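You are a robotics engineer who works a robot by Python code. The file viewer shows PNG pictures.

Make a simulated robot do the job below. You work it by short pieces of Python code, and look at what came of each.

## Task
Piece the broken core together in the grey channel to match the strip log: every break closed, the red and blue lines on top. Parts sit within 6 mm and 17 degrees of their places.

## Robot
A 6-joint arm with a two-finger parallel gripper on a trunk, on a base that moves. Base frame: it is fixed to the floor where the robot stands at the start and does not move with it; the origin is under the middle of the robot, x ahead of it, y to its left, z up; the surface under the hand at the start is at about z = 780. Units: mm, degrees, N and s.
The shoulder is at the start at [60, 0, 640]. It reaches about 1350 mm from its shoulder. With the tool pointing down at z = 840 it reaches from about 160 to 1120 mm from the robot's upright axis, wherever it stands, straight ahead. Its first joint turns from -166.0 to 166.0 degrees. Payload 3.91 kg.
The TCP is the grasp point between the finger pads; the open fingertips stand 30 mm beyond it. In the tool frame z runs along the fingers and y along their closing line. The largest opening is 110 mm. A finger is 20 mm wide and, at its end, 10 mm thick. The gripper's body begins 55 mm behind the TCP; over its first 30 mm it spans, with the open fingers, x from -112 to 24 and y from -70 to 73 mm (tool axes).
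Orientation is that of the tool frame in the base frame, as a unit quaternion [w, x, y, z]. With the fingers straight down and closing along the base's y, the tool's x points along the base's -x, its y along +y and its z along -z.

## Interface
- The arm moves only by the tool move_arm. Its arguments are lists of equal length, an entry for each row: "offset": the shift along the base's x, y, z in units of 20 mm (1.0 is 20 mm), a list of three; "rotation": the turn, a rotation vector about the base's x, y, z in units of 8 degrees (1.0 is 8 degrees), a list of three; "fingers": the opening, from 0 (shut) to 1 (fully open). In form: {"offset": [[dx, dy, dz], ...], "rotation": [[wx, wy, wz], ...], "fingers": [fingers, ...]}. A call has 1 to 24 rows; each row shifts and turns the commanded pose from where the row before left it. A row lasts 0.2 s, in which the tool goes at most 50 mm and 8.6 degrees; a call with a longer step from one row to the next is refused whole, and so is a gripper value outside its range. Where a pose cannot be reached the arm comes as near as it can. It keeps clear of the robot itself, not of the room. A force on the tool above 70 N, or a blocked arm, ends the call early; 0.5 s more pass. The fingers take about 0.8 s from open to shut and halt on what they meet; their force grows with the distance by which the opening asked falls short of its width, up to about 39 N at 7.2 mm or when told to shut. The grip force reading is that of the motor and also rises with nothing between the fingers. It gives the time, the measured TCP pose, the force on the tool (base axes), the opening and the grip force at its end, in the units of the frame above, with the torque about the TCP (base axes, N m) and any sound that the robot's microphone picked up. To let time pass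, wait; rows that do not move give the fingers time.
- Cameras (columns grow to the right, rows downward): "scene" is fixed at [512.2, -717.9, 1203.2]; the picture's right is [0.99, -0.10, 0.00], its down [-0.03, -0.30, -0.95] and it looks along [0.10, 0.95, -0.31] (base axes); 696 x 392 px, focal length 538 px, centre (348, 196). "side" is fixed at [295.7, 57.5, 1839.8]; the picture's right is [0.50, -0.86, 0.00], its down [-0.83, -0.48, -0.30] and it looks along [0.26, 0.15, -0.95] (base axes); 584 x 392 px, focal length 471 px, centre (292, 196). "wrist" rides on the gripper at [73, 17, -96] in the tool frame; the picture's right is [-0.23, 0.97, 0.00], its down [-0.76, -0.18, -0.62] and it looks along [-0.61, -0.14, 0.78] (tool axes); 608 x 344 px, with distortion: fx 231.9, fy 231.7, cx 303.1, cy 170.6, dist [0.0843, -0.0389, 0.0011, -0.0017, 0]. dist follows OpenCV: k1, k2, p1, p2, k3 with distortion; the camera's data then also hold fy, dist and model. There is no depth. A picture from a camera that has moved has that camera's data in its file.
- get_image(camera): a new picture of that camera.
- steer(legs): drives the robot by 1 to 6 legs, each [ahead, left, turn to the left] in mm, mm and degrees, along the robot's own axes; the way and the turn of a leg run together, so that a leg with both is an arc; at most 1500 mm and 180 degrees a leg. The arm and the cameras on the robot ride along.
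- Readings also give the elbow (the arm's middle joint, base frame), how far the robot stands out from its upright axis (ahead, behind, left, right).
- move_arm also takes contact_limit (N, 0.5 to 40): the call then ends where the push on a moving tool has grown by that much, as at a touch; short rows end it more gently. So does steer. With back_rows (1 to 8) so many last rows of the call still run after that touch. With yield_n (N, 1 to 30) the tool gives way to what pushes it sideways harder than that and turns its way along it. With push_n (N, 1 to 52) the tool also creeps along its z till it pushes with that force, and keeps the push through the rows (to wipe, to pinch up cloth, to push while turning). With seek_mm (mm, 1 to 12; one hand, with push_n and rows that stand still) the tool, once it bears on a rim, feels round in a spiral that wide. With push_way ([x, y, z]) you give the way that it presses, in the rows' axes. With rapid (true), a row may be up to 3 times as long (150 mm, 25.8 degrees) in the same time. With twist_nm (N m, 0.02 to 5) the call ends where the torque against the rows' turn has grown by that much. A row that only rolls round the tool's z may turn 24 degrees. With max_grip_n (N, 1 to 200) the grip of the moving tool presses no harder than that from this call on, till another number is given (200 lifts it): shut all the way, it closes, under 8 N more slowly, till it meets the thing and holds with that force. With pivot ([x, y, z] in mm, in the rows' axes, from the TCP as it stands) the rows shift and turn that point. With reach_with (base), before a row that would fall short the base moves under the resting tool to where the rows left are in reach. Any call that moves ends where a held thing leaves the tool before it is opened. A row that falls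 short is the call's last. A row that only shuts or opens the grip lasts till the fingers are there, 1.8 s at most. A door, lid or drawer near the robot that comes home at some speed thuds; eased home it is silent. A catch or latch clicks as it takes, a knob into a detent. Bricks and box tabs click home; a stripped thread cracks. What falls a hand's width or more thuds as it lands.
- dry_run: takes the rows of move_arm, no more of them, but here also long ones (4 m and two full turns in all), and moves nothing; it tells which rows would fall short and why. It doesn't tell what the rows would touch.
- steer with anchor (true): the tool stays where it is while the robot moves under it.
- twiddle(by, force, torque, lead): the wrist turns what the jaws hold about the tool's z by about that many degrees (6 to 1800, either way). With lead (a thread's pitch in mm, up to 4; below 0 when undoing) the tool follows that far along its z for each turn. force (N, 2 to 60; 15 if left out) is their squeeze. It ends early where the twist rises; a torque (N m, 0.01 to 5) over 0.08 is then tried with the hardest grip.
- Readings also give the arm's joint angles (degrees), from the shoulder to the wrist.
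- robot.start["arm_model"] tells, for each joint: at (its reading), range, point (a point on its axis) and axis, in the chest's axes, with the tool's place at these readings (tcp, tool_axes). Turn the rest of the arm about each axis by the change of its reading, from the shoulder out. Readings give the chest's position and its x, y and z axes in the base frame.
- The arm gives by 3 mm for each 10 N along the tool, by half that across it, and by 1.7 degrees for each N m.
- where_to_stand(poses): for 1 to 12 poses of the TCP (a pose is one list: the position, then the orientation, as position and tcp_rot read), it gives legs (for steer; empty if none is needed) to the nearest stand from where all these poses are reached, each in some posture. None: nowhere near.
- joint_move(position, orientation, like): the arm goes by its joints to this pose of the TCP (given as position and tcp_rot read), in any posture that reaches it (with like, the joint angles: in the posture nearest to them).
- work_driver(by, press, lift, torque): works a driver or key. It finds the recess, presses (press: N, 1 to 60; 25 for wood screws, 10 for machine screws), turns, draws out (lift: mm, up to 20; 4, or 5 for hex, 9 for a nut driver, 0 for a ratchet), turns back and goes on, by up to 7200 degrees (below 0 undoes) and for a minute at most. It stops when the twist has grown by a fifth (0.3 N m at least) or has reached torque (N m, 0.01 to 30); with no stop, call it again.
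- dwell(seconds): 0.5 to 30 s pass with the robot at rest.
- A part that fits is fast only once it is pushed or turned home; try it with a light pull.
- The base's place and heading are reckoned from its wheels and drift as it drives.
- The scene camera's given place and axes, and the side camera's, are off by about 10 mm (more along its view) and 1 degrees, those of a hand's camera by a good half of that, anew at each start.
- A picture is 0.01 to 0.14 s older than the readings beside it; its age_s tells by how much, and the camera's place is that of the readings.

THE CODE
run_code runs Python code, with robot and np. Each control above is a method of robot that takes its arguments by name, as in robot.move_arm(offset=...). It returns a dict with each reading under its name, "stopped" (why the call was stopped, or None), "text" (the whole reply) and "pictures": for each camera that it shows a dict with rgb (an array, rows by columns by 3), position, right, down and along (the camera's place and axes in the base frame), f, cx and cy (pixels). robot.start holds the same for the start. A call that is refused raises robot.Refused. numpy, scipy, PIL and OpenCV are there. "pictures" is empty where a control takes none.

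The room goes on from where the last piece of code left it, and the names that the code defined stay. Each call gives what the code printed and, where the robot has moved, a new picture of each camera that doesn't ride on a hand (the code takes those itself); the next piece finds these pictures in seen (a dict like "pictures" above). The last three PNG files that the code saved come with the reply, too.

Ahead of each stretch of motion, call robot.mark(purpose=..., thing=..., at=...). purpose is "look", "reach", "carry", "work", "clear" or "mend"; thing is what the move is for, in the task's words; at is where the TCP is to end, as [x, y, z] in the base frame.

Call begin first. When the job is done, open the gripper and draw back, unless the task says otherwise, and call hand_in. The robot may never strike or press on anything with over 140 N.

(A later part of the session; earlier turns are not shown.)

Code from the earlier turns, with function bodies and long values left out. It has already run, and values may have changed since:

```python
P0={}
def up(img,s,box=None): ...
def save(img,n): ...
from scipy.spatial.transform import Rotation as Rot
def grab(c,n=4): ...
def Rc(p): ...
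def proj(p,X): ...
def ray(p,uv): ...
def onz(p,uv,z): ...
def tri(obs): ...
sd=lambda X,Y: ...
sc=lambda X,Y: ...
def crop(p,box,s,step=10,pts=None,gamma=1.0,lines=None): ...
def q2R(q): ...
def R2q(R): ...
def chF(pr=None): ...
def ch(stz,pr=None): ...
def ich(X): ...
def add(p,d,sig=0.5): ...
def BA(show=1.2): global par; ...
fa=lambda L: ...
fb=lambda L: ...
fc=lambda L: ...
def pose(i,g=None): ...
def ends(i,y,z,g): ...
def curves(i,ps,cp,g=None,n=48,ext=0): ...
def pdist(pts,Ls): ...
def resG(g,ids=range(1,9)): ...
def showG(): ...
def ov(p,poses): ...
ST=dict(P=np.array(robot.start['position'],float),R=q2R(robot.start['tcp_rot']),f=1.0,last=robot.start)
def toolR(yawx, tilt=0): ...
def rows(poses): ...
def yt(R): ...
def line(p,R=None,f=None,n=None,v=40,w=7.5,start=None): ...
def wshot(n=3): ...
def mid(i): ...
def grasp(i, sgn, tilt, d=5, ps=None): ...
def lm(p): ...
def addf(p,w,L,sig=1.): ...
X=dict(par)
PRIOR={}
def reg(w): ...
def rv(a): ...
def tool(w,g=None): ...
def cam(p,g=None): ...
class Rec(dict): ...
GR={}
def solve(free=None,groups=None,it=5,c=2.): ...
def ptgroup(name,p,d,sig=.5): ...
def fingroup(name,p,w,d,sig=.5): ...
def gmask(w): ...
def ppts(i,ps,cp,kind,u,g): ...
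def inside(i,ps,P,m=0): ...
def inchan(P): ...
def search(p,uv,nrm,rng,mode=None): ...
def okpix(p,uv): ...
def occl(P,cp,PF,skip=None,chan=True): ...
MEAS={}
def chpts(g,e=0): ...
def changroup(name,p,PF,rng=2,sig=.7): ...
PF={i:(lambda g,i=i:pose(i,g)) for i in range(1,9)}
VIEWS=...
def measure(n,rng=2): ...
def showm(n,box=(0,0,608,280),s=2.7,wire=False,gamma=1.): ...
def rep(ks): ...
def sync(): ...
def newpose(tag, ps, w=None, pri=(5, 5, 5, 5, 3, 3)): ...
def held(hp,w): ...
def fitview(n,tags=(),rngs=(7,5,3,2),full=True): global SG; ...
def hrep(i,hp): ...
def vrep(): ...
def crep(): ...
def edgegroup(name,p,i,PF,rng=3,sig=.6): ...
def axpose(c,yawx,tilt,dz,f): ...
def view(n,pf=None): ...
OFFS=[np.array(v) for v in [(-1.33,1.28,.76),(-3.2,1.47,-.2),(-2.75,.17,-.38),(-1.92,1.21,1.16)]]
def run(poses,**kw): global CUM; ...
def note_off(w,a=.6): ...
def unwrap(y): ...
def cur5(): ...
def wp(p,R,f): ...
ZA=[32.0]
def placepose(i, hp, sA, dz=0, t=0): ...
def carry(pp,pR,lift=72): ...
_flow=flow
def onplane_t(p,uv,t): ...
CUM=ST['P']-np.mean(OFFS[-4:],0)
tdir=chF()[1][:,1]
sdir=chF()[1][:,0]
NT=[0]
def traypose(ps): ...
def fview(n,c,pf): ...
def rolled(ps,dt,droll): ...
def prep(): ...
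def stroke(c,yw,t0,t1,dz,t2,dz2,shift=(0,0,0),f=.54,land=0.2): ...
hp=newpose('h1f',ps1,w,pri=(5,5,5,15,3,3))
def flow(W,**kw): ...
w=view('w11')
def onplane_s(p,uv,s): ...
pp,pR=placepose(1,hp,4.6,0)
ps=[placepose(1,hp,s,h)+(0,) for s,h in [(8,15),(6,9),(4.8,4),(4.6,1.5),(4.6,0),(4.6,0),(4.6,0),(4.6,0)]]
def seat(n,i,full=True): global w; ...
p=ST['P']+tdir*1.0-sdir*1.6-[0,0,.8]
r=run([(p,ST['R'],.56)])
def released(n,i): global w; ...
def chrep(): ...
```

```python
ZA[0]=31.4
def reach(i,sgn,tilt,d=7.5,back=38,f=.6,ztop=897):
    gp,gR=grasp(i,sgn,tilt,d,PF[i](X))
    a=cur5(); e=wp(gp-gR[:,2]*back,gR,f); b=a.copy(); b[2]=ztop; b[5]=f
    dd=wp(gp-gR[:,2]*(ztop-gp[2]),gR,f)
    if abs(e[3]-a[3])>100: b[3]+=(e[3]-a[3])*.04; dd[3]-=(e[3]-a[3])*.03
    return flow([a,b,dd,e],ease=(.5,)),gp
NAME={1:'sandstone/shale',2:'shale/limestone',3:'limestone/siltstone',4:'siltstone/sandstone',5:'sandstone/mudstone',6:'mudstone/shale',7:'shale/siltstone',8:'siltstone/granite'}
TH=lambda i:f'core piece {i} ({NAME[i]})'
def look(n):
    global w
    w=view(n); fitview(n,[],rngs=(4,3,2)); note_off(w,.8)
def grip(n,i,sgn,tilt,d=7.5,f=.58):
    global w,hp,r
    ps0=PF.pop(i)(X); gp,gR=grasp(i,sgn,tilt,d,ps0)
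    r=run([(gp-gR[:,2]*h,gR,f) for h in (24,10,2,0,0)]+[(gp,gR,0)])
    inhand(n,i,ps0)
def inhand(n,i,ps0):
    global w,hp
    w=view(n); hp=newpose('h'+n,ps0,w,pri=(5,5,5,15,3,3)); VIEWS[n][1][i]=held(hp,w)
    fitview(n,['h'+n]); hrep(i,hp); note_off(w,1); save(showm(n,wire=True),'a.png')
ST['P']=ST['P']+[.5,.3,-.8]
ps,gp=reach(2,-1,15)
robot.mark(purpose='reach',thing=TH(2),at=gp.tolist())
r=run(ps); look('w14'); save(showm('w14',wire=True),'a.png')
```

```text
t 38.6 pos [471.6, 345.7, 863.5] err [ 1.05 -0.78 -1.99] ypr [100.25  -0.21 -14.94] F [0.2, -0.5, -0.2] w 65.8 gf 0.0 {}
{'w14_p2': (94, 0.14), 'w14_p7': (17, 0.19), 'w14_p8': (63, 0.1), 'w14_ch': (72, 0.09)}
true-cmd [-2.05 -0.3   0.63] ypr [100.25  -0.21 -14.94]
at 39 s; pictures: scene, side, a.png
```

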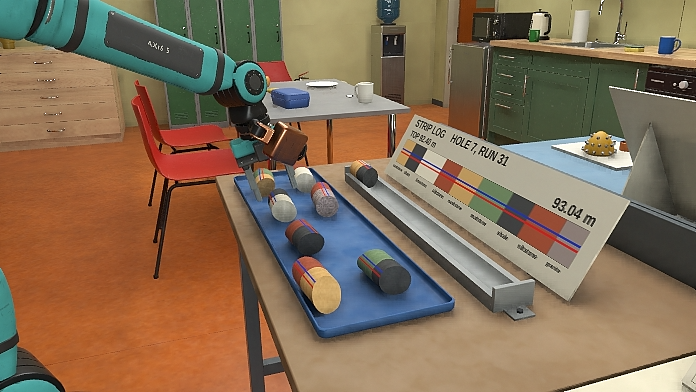

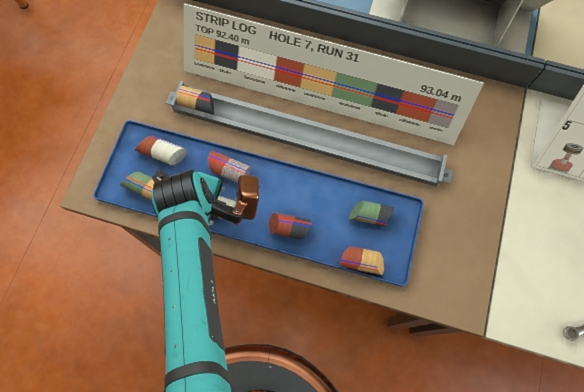

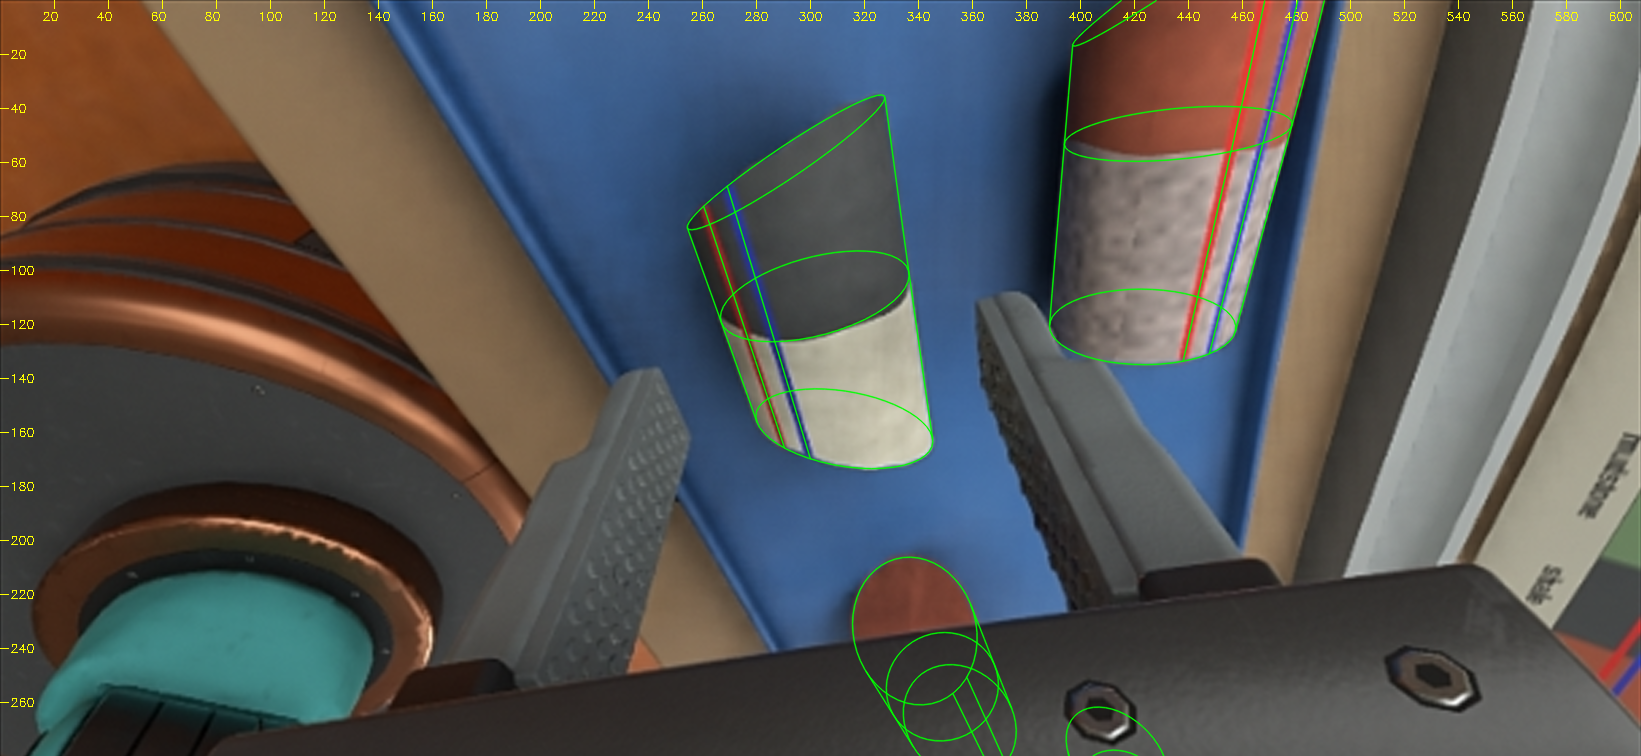

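```python
grip('w15',2,-1,15)
```

```text
t 40.5 pos [477.3, 350.2, 827.3] err [-2.99  2.11 -1.35] ypr [100.49  -0.06 -15.35] F [1.0, -0.2, 0.7] w 46.9 gf 38.9 {'mean force': [0.36, -0.28, 0.64]}
{'w15_p8': (80, 0.1), 'w15_p2': (63, 0.13), 'w15_ch': (48, 0.08)}
in hand: mid [-1.26  0.11 21.59] xaxis [-57.3   -0.1    0.02] lines lean -29.7
true-cmd [-3.98  0.81 -0.2 ] ypr [100.4   -0.05 -15.37]
at 41 s; pictures: scene, side, a.png
```

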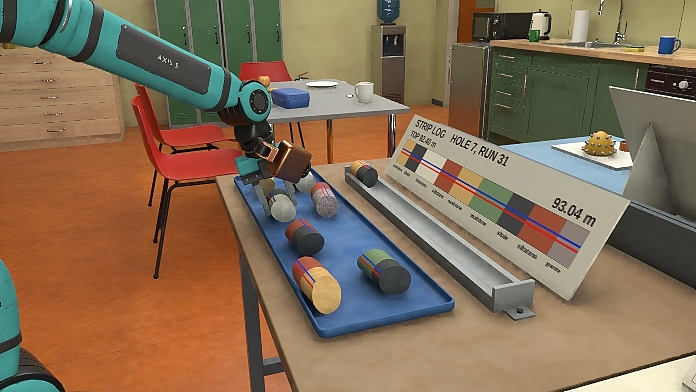

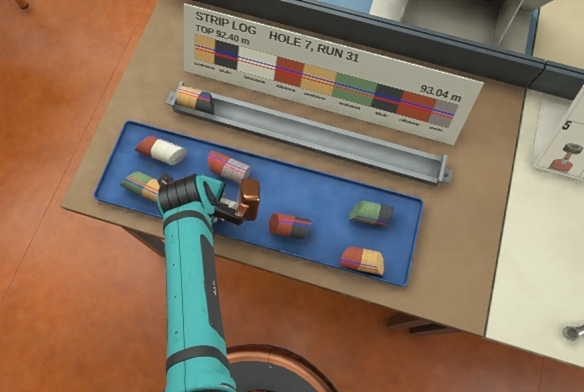

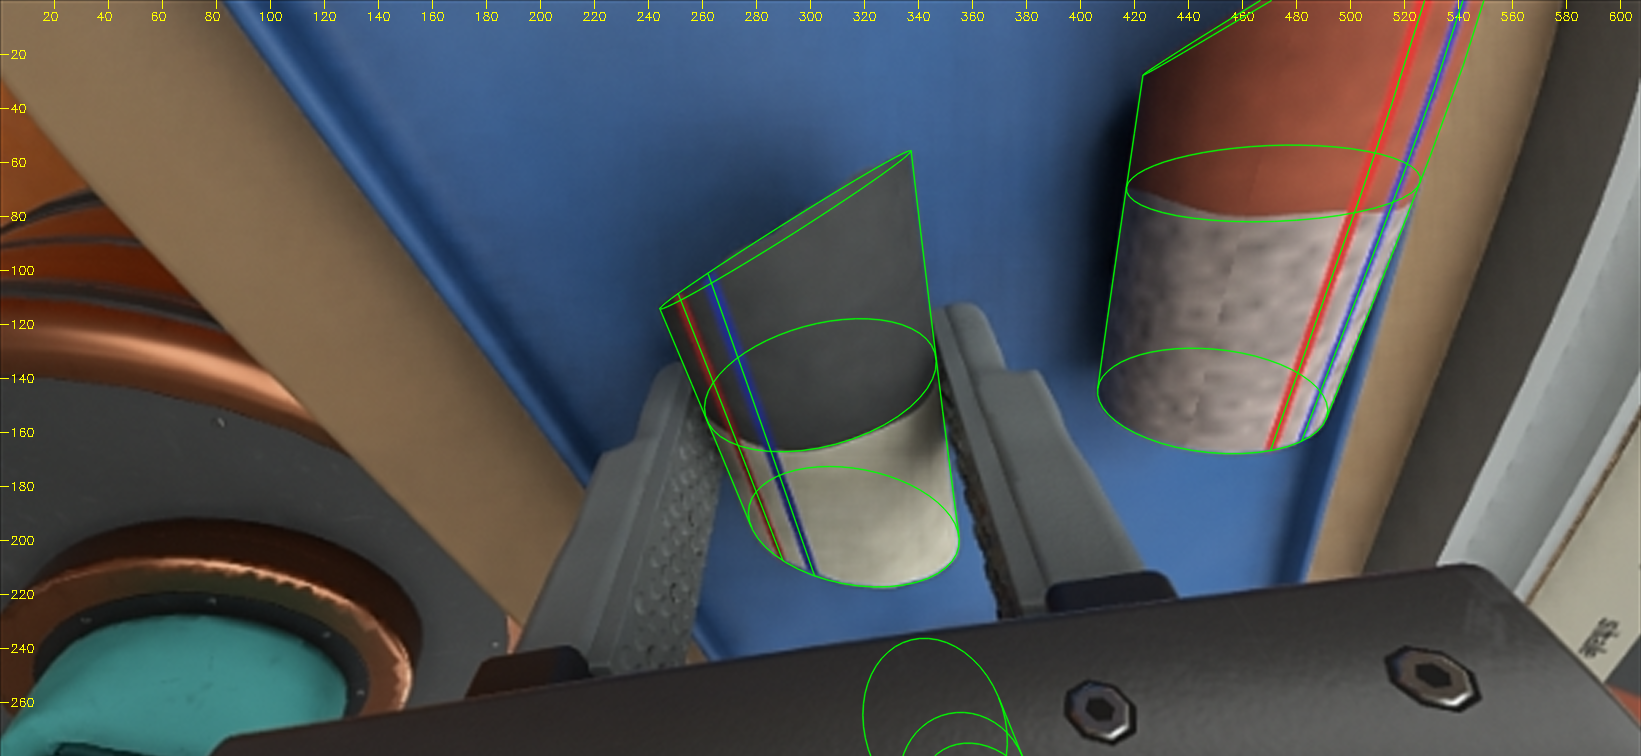

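```python
def dostroke(n,i,t1,t2,dz2,shift=(0,0,0),land=-.2,yw2=None):
    global r
    o,R=hp(X); dz=(o+R[:,0]*mid(i))[2]; sg=np.sign(R[0,0]); e=yt(ST['R']); yw=unwrap(e[0]); t0=e[2]
    c=ST['P']+ST['R'][:,2]*dz; print('axis z',c[2],X['zc'])
    o,R=held(hp,w)(X); ps1=(o+shift,R@rv([sg*(t1-t0),0,0]))
    ps=stroke(c,yw,t0,t1,dz,t2,dz2,shift=shift,land=land)
    robot.mark(purpose='work',thing=TH(i)+': roll its lines toward the top',at=ps[-1][0].tolist())
    r=run(ps); inhand(n,i,ps1)
dostroke('w16',2,15,-15,21.6,shift=tdir*6)
```

```text
axis z 806.7151710474652 806.8050688675879
t 44.6 pos [484.2, 351.8, 827.3] err [-0.13  1.29 -0.28] ypr [100.08  -0.13 -15.18] F [1.9, -0.1, 0.0] w 46.9 gf 39.1 {'mean force': [0.42, 0.29, 0.65]}
{'w16_p8': (76, 0.14), 'w16_p2': (95, 0.2), 'w16_ch': (48, 0.08)}
in hand: mid [-2.28  0.08 22.09] xaxis [-57.3    0.11  -0.01] lines lean 1.7
true-cmd [-3.7   2.44  0.2 ] ypr [100.1   -0.19 -15.18]
at 45 s; pictures: scene, side, a.png
```

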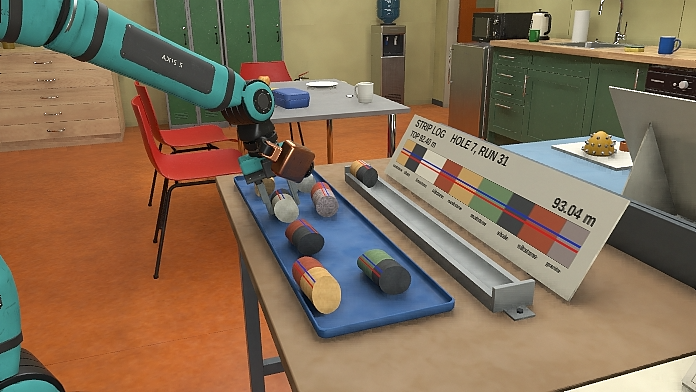

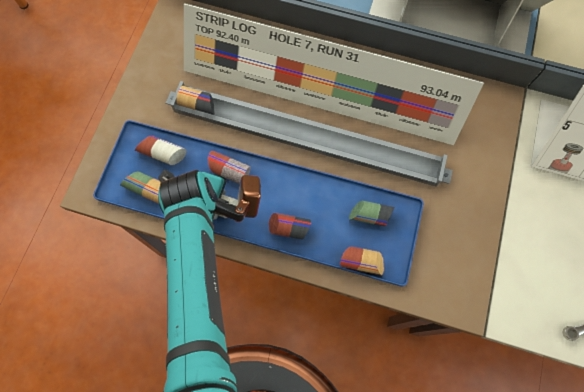

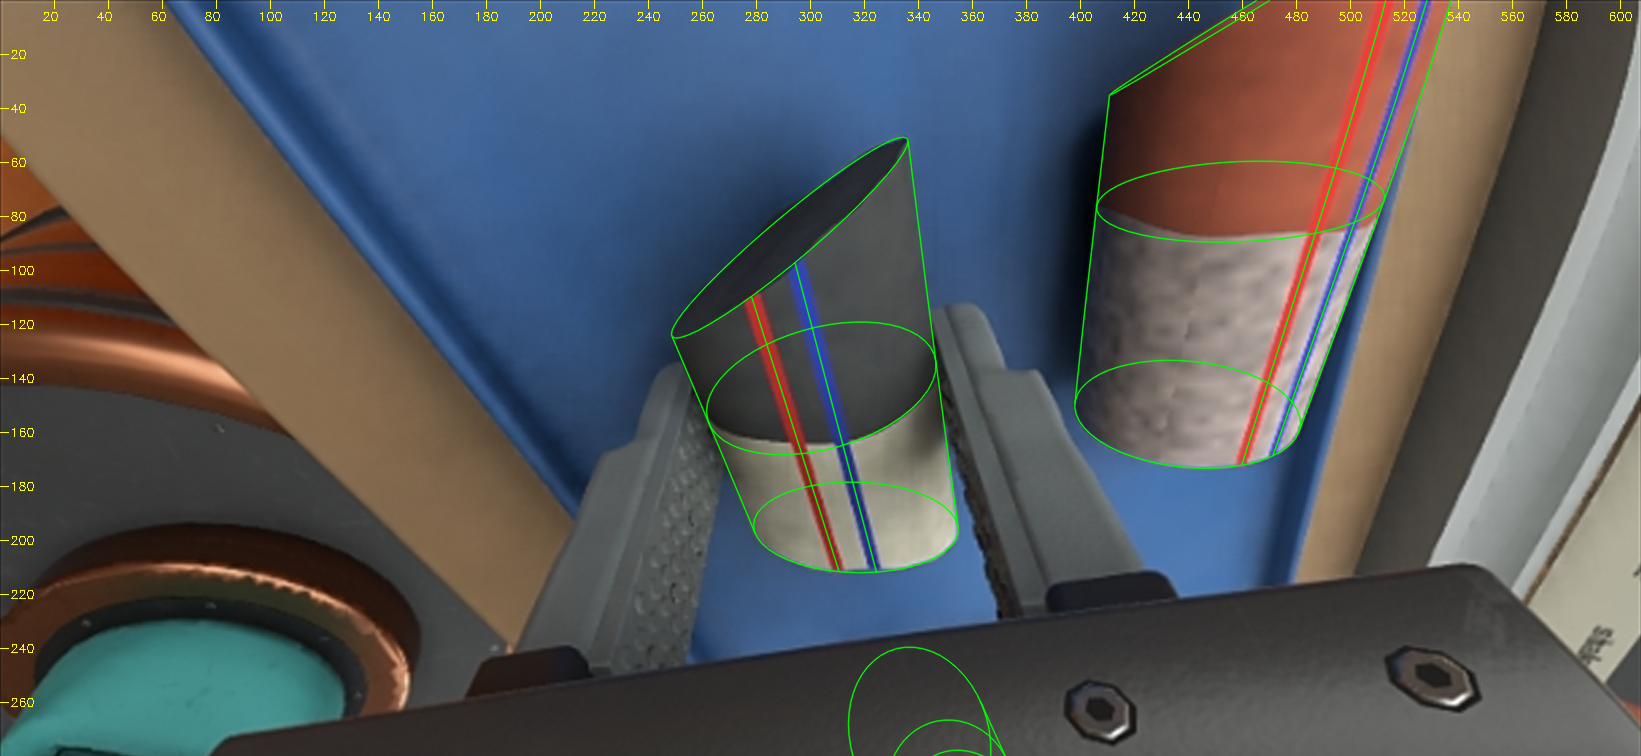

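```python
def placepose(i,hp,sA,dz=0,t=0):
    o,R=hp(X); sg=np.sign(R[0,0]); lean=np.degrees(np.arctan2(R[1,2],-R[2,2]))
    m=o+R[:,0]*mid(i); half=(X[f'a{i}']+X[f'b{i}'])/2; lim=max(0,np.degrees((m[2]-21.7)/35))
    Rt=toolR(X['yaw']+(0 if sg>0 else 180),-np.clip(lean,-lim,lim))
    return ch([sA+half,t,ZA[0]+dz])-Rt@m,Rt
def endB(i): o,R=PF[i](X); return ich(o+R[:,0]*X[f'b{i}'])[0]
def docarry(n,i,gap=7,h=14):
    global r
    s0=endB(i-1); pp,pR=placepose(i,hp,s0+gap,h)
    robot.mark(purpose='carry',thing=TH(i),at=placepose(i,hp,s0)[0].tolist())
    ST['P']=CUM+np.mean(OFFS[-6:],0)*.5+OFFS[-1]*.5
    ps=carry(pp,pR); print(len(ps)); r=run(ps)
    if not r['stopped']:
        seat(n,i); hrep(i,hp); print('prev B',endB(i-1)); save(showm(n,wire=True),'a.png')
docarry('w17',2)
```

```text
10
t 47.8 pos [704.1, 458.2, 845.6] err [-0.65 -1.15 -1.17] ypr [103.23   0.04  -1.06] F [-0.8, 0.0, -2.6] w 46.9 gf 39.1 {}
{'w17_p3': (9, 0.1), 'w17_p8': (61, 0.17), 'w17_p1': (31, 0.19), 'w17_p2': (95, 0.22), 'w17_ch': (19, 0.22)}
true-cmd [-4.91  0.69 -0.78] ypr [103.23   0.04  -1.08]
A [92.92 -1.77 43.93] B [162.7   -1.46  43.96] roll -0.7 [-0.02, 0.01, -0.02]
in hand: mid [-2.3   0.06 22.13] xaxis [-57.3    0.08   0.01] lines lean 1.7
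prev B 85.59407352949293
at 48 s; pictures: scene, side, a.png
```

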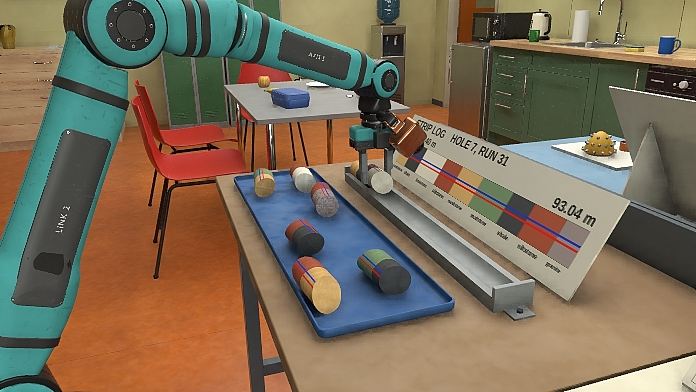

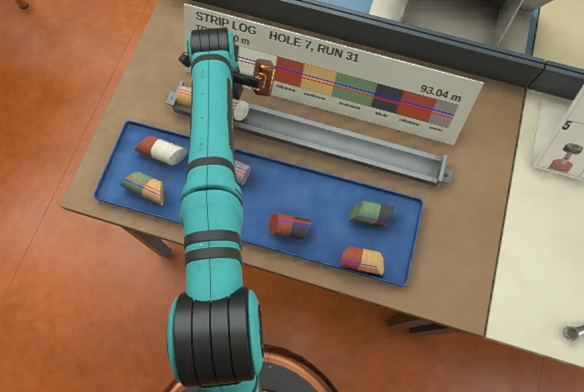

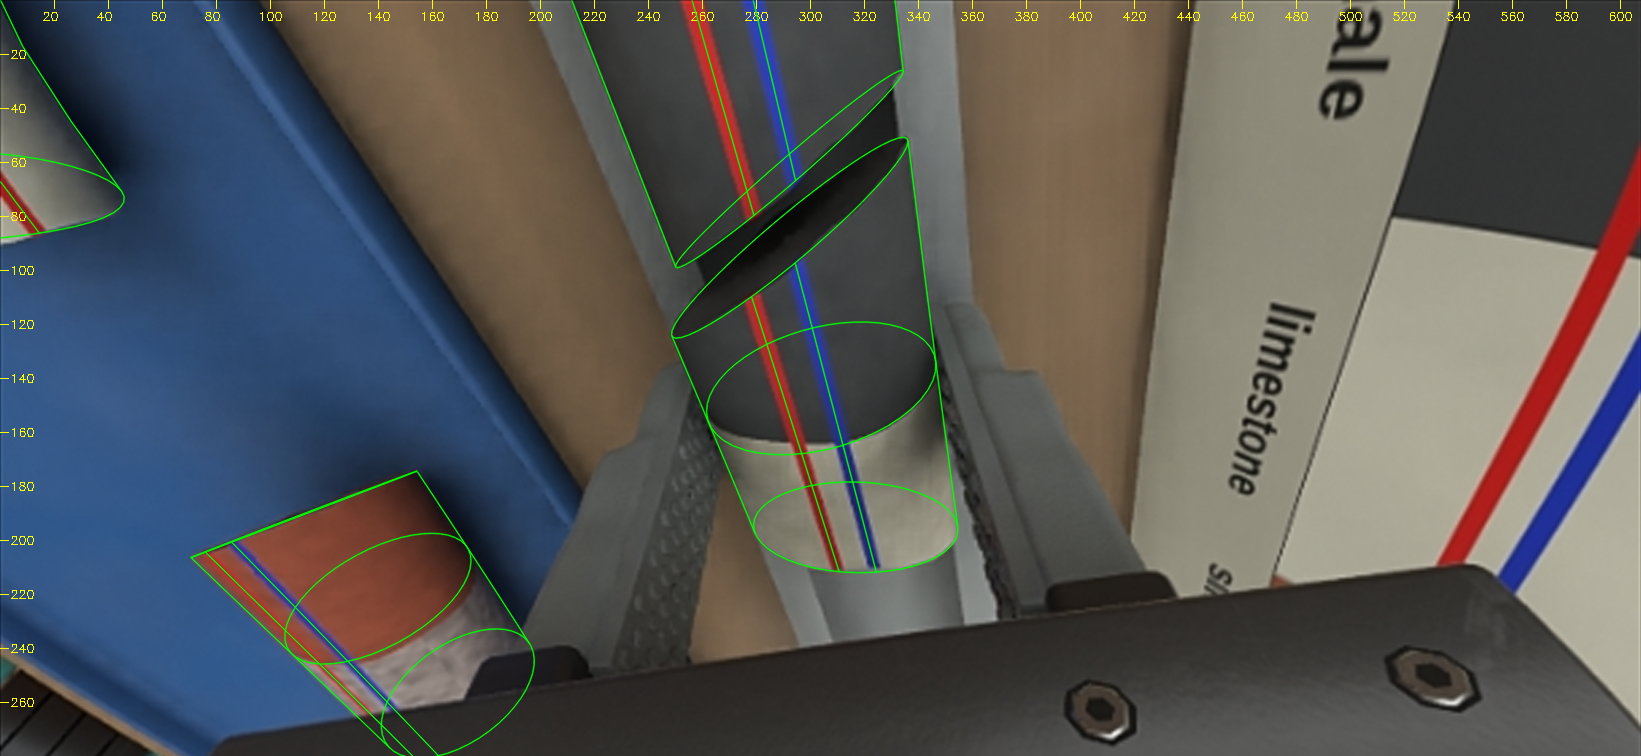

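```python
def lower(n,i,g=.3,t=.2,h=-.2):
    global r
    s0=endB(i-1); ST['R']=tool(w)[1]
    ps=[placepose(i,hp,s0+s,hh,t)+(0,) for s,hh in [(5.5,8),(4,3),(2.5,.8),(1.2,h+.3),(g,h),(g,h),(g,h),(g,h)]]
    r=run(ps); jview(n,i)
def jview(n,i):
    global w
    tags=[]
    for j in (i-1,):
        PF[j]=newpose(f'c{j}'+n,PF[j](X),pri=(1,.2,.2,1,.2,.2)); tags.append(f'c{j}'+n)
    w=view(n); VIEWS[n][1][i]=held(hp,w); fitview(n,tags,rngs=(4,3,2)); note_off(w,1); o,R=held(hp,w)(X)
    A=ich(o-R[:,0]*X[f'a{i}']); print('A',A,'B',ich(o+R[:,0]*X[f'b{i}']),'prev B %.2f gap %.2f'%(endB(i-1),A[0]-endB(i-1)),'F stz',np.array(ST['last'].get('mean force',[0,0,0]))@chF()[1],ST['last']['wrist_torque'])
    save(np.hstack([crop(w,(200,0,400,240),4,gamma=.7),showm(n,(200,0,400,240),4)]),'a.png')
lower('w18',2)
```

```text
t 49.4 pos [705.0, 466.0, 834.5] err [1.42 0.14 1.97] ypr [103.07  -0.11  -0.5 ] F [-3.2, -0.3, 1.2] w 46.9 gf 38.7 {'mean force': [-3.31, -1.72, -0.2]}
{'w18_p3': (8, 0.28), 'w18_p8': (45, 0.23), 'w18_p1': (29, 0.12), 'w18_p2': (71, 0.17), 'w18_ch': (19, 0.11)}
true-cmd [-3.93  1.44  1.11] ypr [103.12  -0.05  -0.47]
A [85.35  1.16 32.98] B [155.19   1.33  33.02] prev B 85.83 gap -0.48 F stz [ 0.93 -3.61 -0.2 ] [0.01, 0.07, 0.01]
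at 49 s; pictures: scene, side, a.png
```

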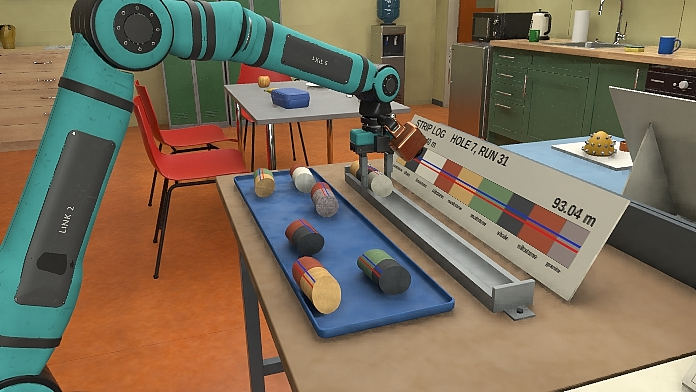

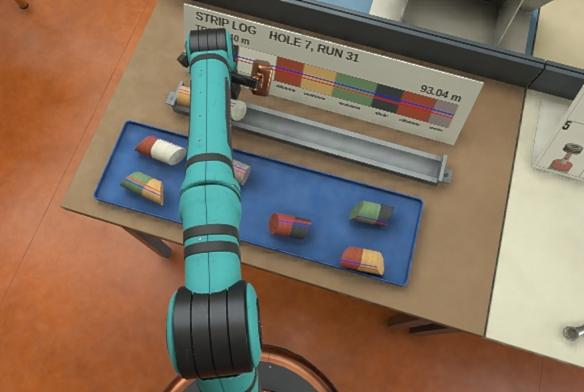

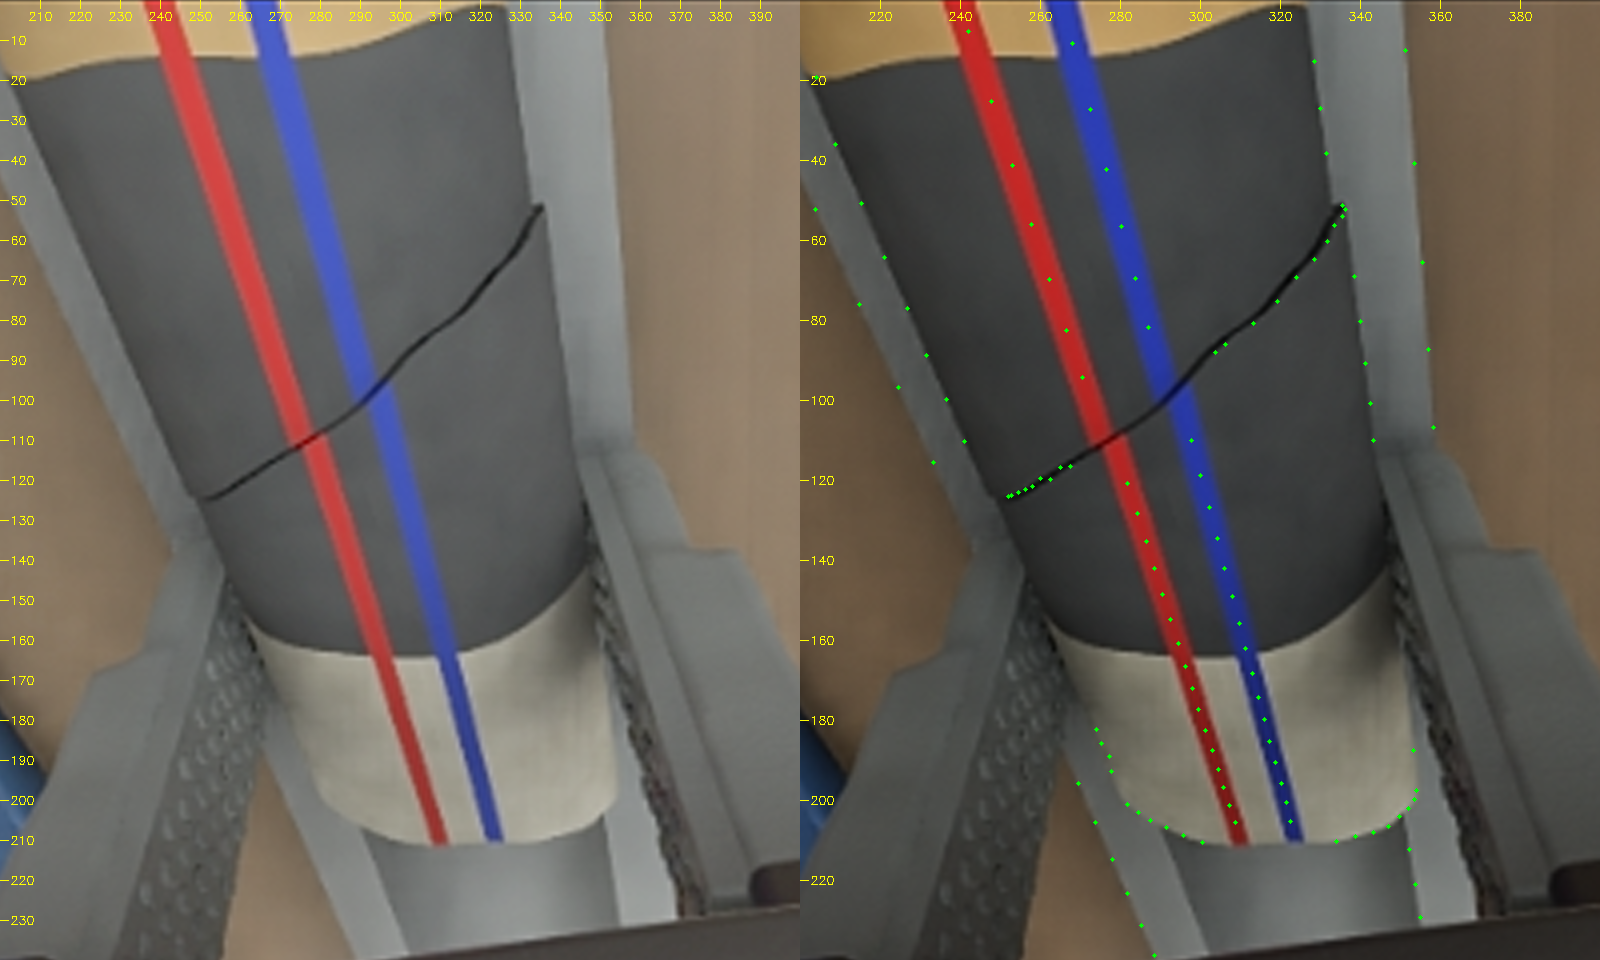

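```python
def letgo(n,i,ds=0,dt=0,dh=0):
    global r
    p=ST['P']+tdir*dt+sdir*ds+[0,0,dh]
    if max(abs(ds),abs(dt),abs(dh))>0: r=run([(p,ST['R'],0)]*2)
    robot.mark(purpose='clear',thing=TH(i),at=(p+[0,0,60]).tolist())
    r=run([(p,ST['R'],.56)])
    released(n,i)
    save(np.hstack([crop(w,(200,0,400,240),4,gamma=.7),showm(n,(200,0,400,240),4,wire=True)]),'a.png')
letgo('w19',2,.3,-1.8,-.5)
```

```text
t 50.0 pos [704.2, 465.4, 834.1] err [ 1.33 -0.51  0.18] ypr [103.07  -0.11  -0.5 ] F [1.1, 0.1, -3.2] w 46.9 gf 39.3 {}
t 50.7 pos [703.1, 465.1, 834.2] err [ 0.23 -0.81  0.28] ypr [102.91  -0.11  -0.5 ] F [-0.2, 0.5, -0.3] w 61.6 gf 0.0 {'mean force': [-0.15, -0.17, -1.03]}
{'w19_p3': (8, 0.24), 'w19_p8': (40, 0.2), 'w19_p1': (27, 0.1), 'w19_p2': (76, 0.2), 'w19_ch': (26, 0.12)}
true-cmd [-3.46  1.97  0.95] ypr [102.86  -0.04  -0.48]
1 A [ 4.39  0.07 31.9 ] B [85.86 -0.1  31.85] roll -0.7 gap 4.39
2 A [86.35  0.23 32.08] B [156.08   0.07  30.26] roll -0.3 gap 0.49
at 51 s; pictures: scene, side, a.png
```

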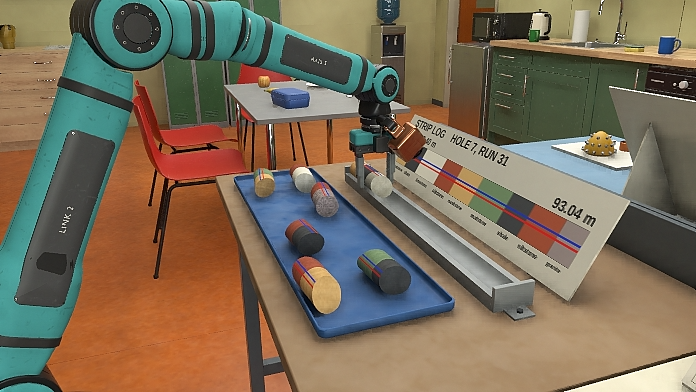

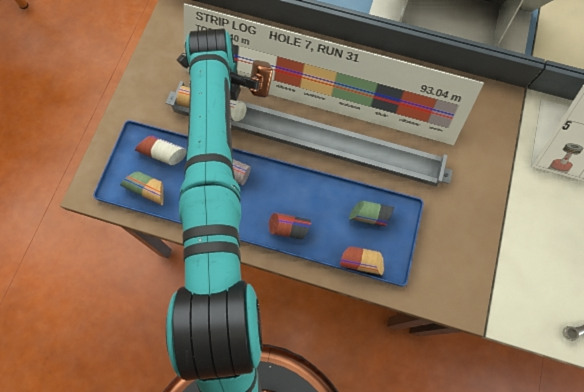

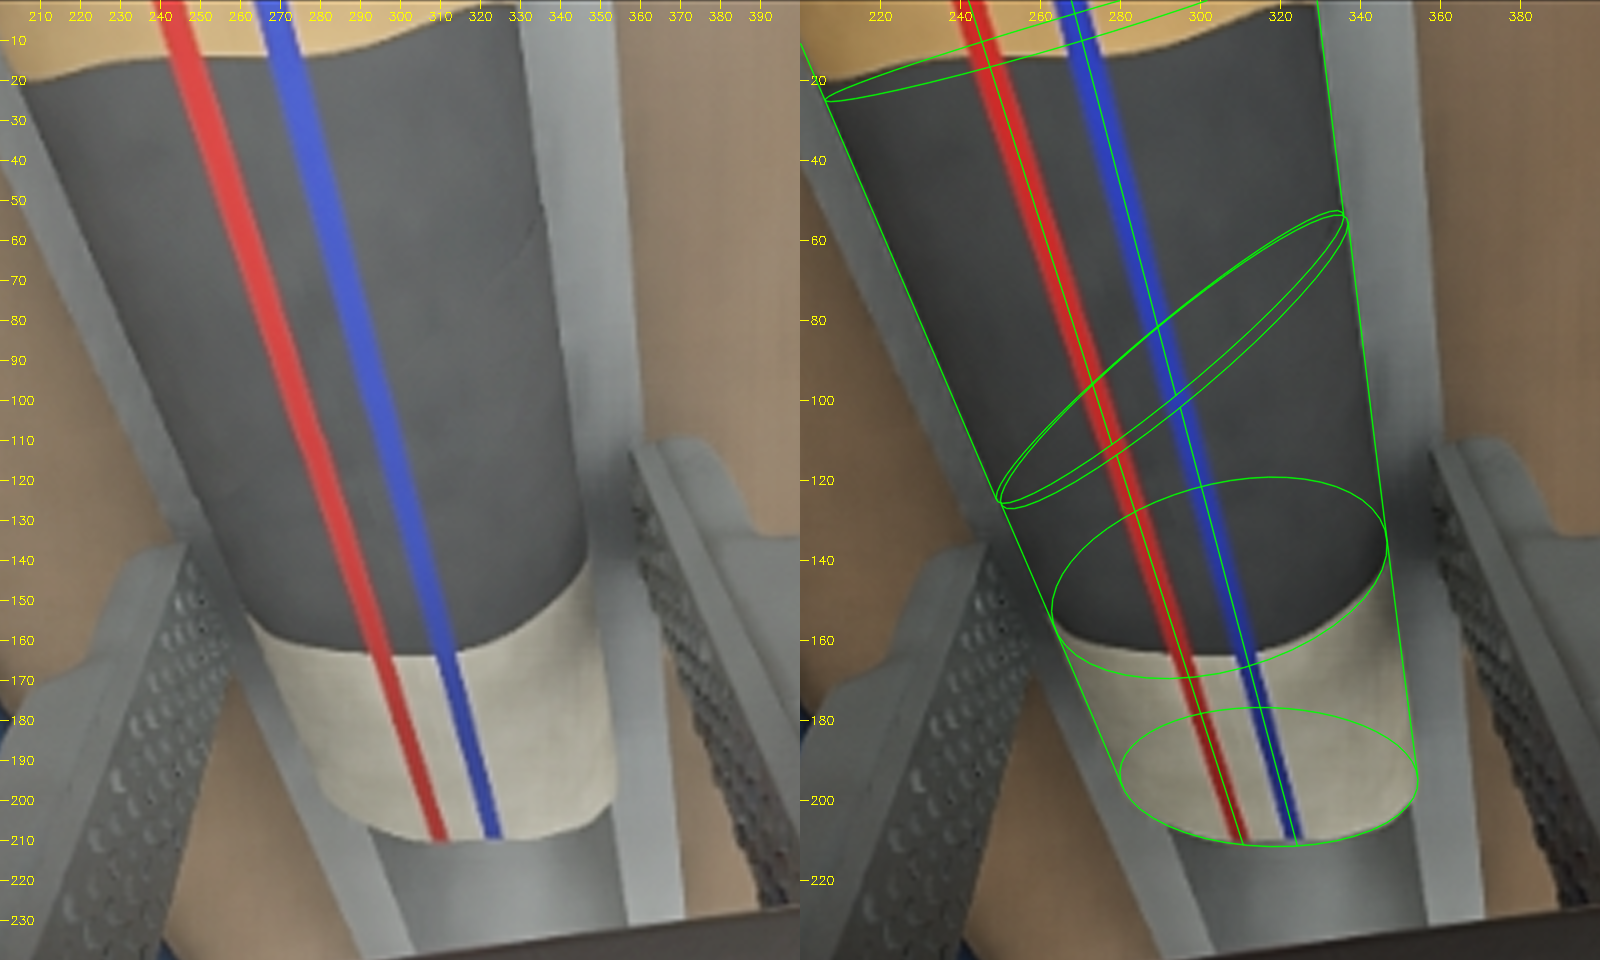

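```python
X['za']=31.5; PRIOR['za']=(31.5,.5)
def chanpose(ps,sg=2):
    NT[0]+=1; tag=f'C{NT[0]}'; o,R=ps; e=Rot.from_matrix(R).as_euler('ZYX',degrees=True)
    for k,v,s_ in zip('xa',[ich(o)[0],e[2]],(sg,4)): X[tag+k]=float(v); PRIOR[tag+k]=(v,s_)
    f=lambda g:(ch([g[tag+'x'],0,g['za']],g),chF(g)[1]@rv([g[tag+'a'],0,0])); f.tag=tag; return f
PF[1]=chanpose(PF[1](X)); PF[2]=chanpose(PF[2](X))
for n in ('w13','w14','w15','w16','w17','w18','w19'): VIEWS[n][1][1]=PF[1]
VIEWS['w19'][1][2]=PF[2]
# the log's layer edges serve as marks along the channel
def logpts(g,e=0):
    u=np.array([.1,.2,.3,.7,.8,.9])+e
    return ch(np.vstack([np.c_[0*u+g[f's{i}'],g['tb']+u*(g['tt']-g['tb']),g['zb']+u*(g['zt']-g['zb'])] for i in range(1,9)]),g)
def loggroup(name,p,PF_,rng):
    c=cam(p); P=logpts(X); uv=proj(c,P); D=P-c['position']; GR.pop(name,None); MEAS.pop(name,None)
    vis=(D@c['along']/np.linalg.norm(D,axis=1)>.5)&okpix(p,uv)&~occl(P,c['position'],PF_,chan=False)
    t=proj(c,logpts(X,1e-3))-uv; t/=np.linalg.norm(t,axis=1)[:,None]; nr=t[:,::-1]*[1,-1]
    m,ok=search(p,uv,nr,rng); s=vis&ok
    if s.sum()<2: return
    m,nr=m[s],nr[s]; GR[name]=lambda g:((proj(cam(p,g),logpts(g)[s])-m)*nr).sum(1)/.5; MEAS[name]=(p,m)
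_measure=measure
def measure(n,rng=2):
    _measure(n,rng); p,pf=VIEWS[n]
    if p['name']=='wrist': loggroup(n+'_log',p,pf,rng)
for n in VIEWS:
    if n[0]=='w': measure(n,2.5)
SG=solve(); chrep(); crep(); rep(['za'])
def released(n,i):
    global w
    w=view(n); PF[i]=chanpose(held(hp,w)(X),1); VIEWS[n][1][i]=PF[i]; fitview(n,[PF[i].tag],rngs=(4,3,2)); note_off(w); chrep()
def jview(n,i):
    global w
    PF[i-1]=chanpose(PF[i-1](X),.7)
    w=view(n); VIEWS[n][1][i]=held(hp,w); fitview(n,[PF[i-1].tag],rngs=(4,3,2)); note_off(w,1); o,R=held(hp,w)(X)
    A=ich(o-R[:,0]*X[f'a{i}']); print('A',A,'B',ich(o+R[:,0]*X[f'b{i}']),'prev B %.2f gap %.2f'%(endB(i-1),A[0]-endB(i-1)),'F stz',np.array(ST['last'].get('mean force',[0,0,0]))@chF()[1],ST['last']['wrist_torque'])
    save(np.hstack([crop(w,(200,0,400,260),4,gamma=.7),showm(n,(200,0,400,260),4)]),'a.png')
ps,gp=reach(3,1,15)
robot.mark(purpose='reach',thing=TH(3),at=gp.tolist())
r=run(ps); look('w20'); save(showm('w20',wire=True),'a.png')
```

```text
1 A [ 4.11 -0.   31.69] B [85.61 -0.   31.69] roll -0.8 gap 4.11
2 A [85.14 -0.   31.69] B [154.94  -0.    31.69] roll -0.8 gap -0.47
x0 677.01±0.38, y0 581.12±0.43, z0 779.26±0.37, yaw -76.95±0.06, L 650.66±0.78, W 34.11±0.06, w 22.52±0.07, h 22.80±0.08, r 23.75±0.03, zc 806.96±0.36, wristx -0.84±0.17, wristy -1.57±0.17, wristz 8.78±0.49, wrista -0.09±0.06, wristb 0.01±0.05, wristc 0.08±0.05, dcx -0.25±0.18, dcy -0.29±0.27, df -0.27±0.28, fo 0.76±0.17, fw 9.81±0.09
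za 31.69±0.20
t 52.5 pos [551.9, 541.8, 865.8] err [0.92 0.77 0.4 ] ypr [97.45  0.08 15.07] F [0.0, 0.1, 0.0] w 66.1 gf 0.0 {}
{'w20_p3': (118, 0.11), 'w20_p5': (69, 0.4), 'w20_p8': (16, 0.27), 'w20_p1': (26, 0.58), 'w20_p2': (10, 0.4), 'w20_ch': (22, 0.45)}
true-cmd [-2.81  2.41  1.21] ypr [97.51  0.02 15.15]
at 52 s; pictures: scene, side, a.png
```

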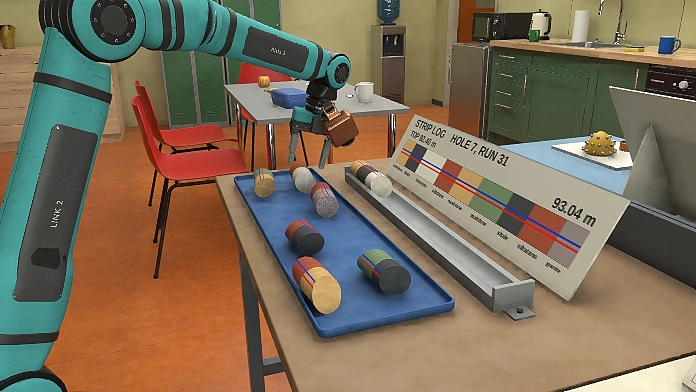

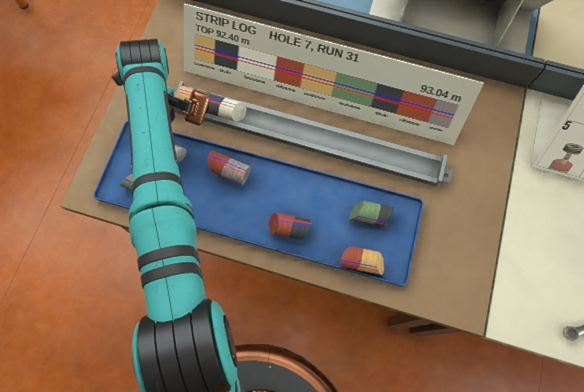

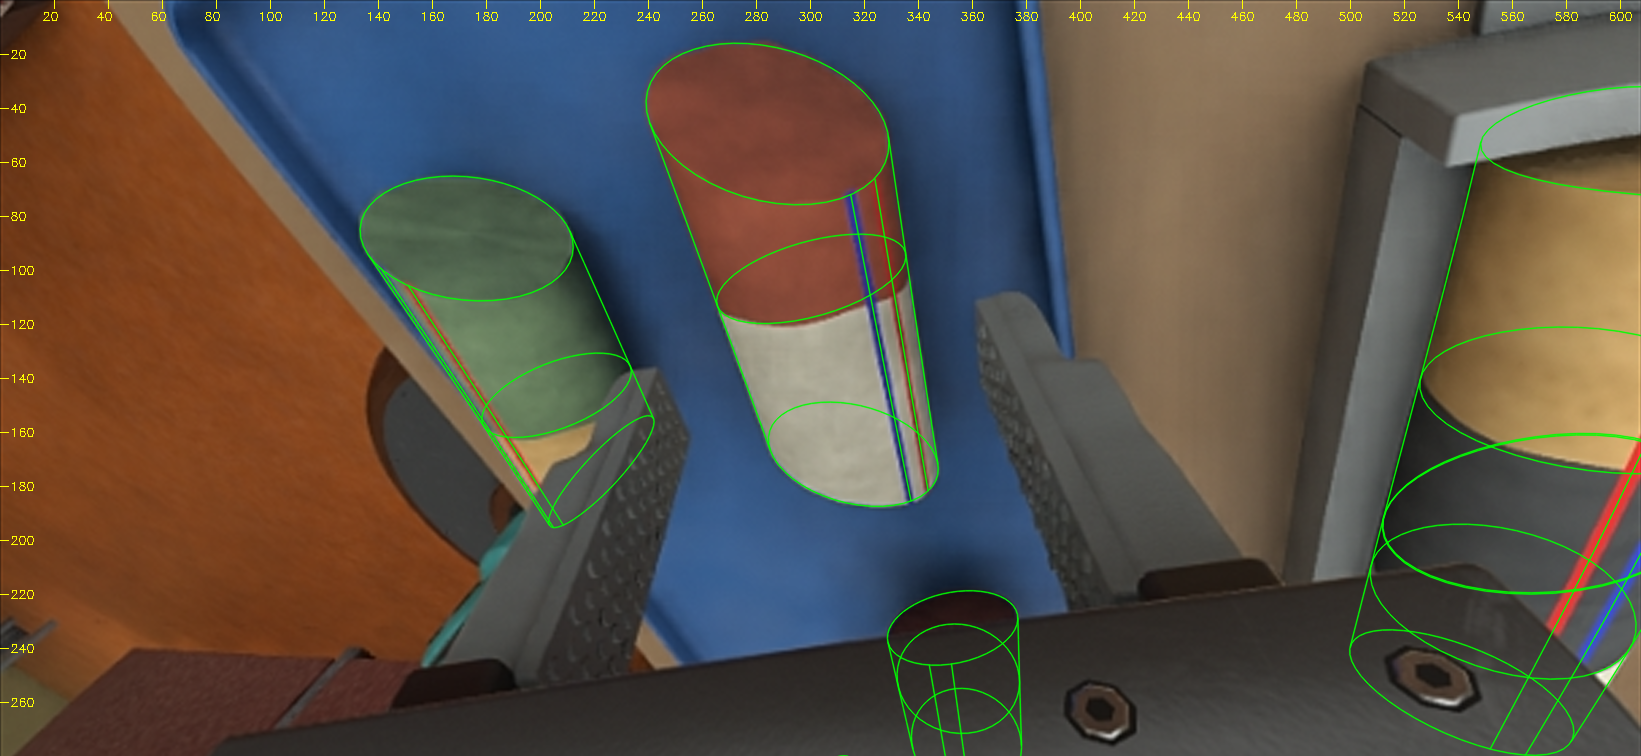

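```python
grip('w21',3,1,15,d=8)
o,R=hp(X)
if not r['stopped'] and 20<(o+R[:,0]*mid(3))[2]<23.6:
    dostroke('w22',3,-15,15,22.,land=-.4)
```

```text
t 54.4 pos [539.9, 540.0, 825.4] err [-1.22  0.22 -2.82] ypr [97.69 -0.05 15.31] F [0.2, 0.5, 0.0] w 46.8 gf 38.8 {'mean force': [0.58, -0.18, 0.08]}
{'w21_p5': (74, 0.31), 'w21_p3': (92, 0.13), 'w21_ch': (11, 0.11)}
in hand: mid [-0.52  0.12 19.12] xaxis [57.3  -0.4   0.04] lines lean 44.7
true-cmd [-4.35  2.75 -1.73] ypr [97.61  0.04 15.37]
at 54 s; pictures: scene, side, a.png
```

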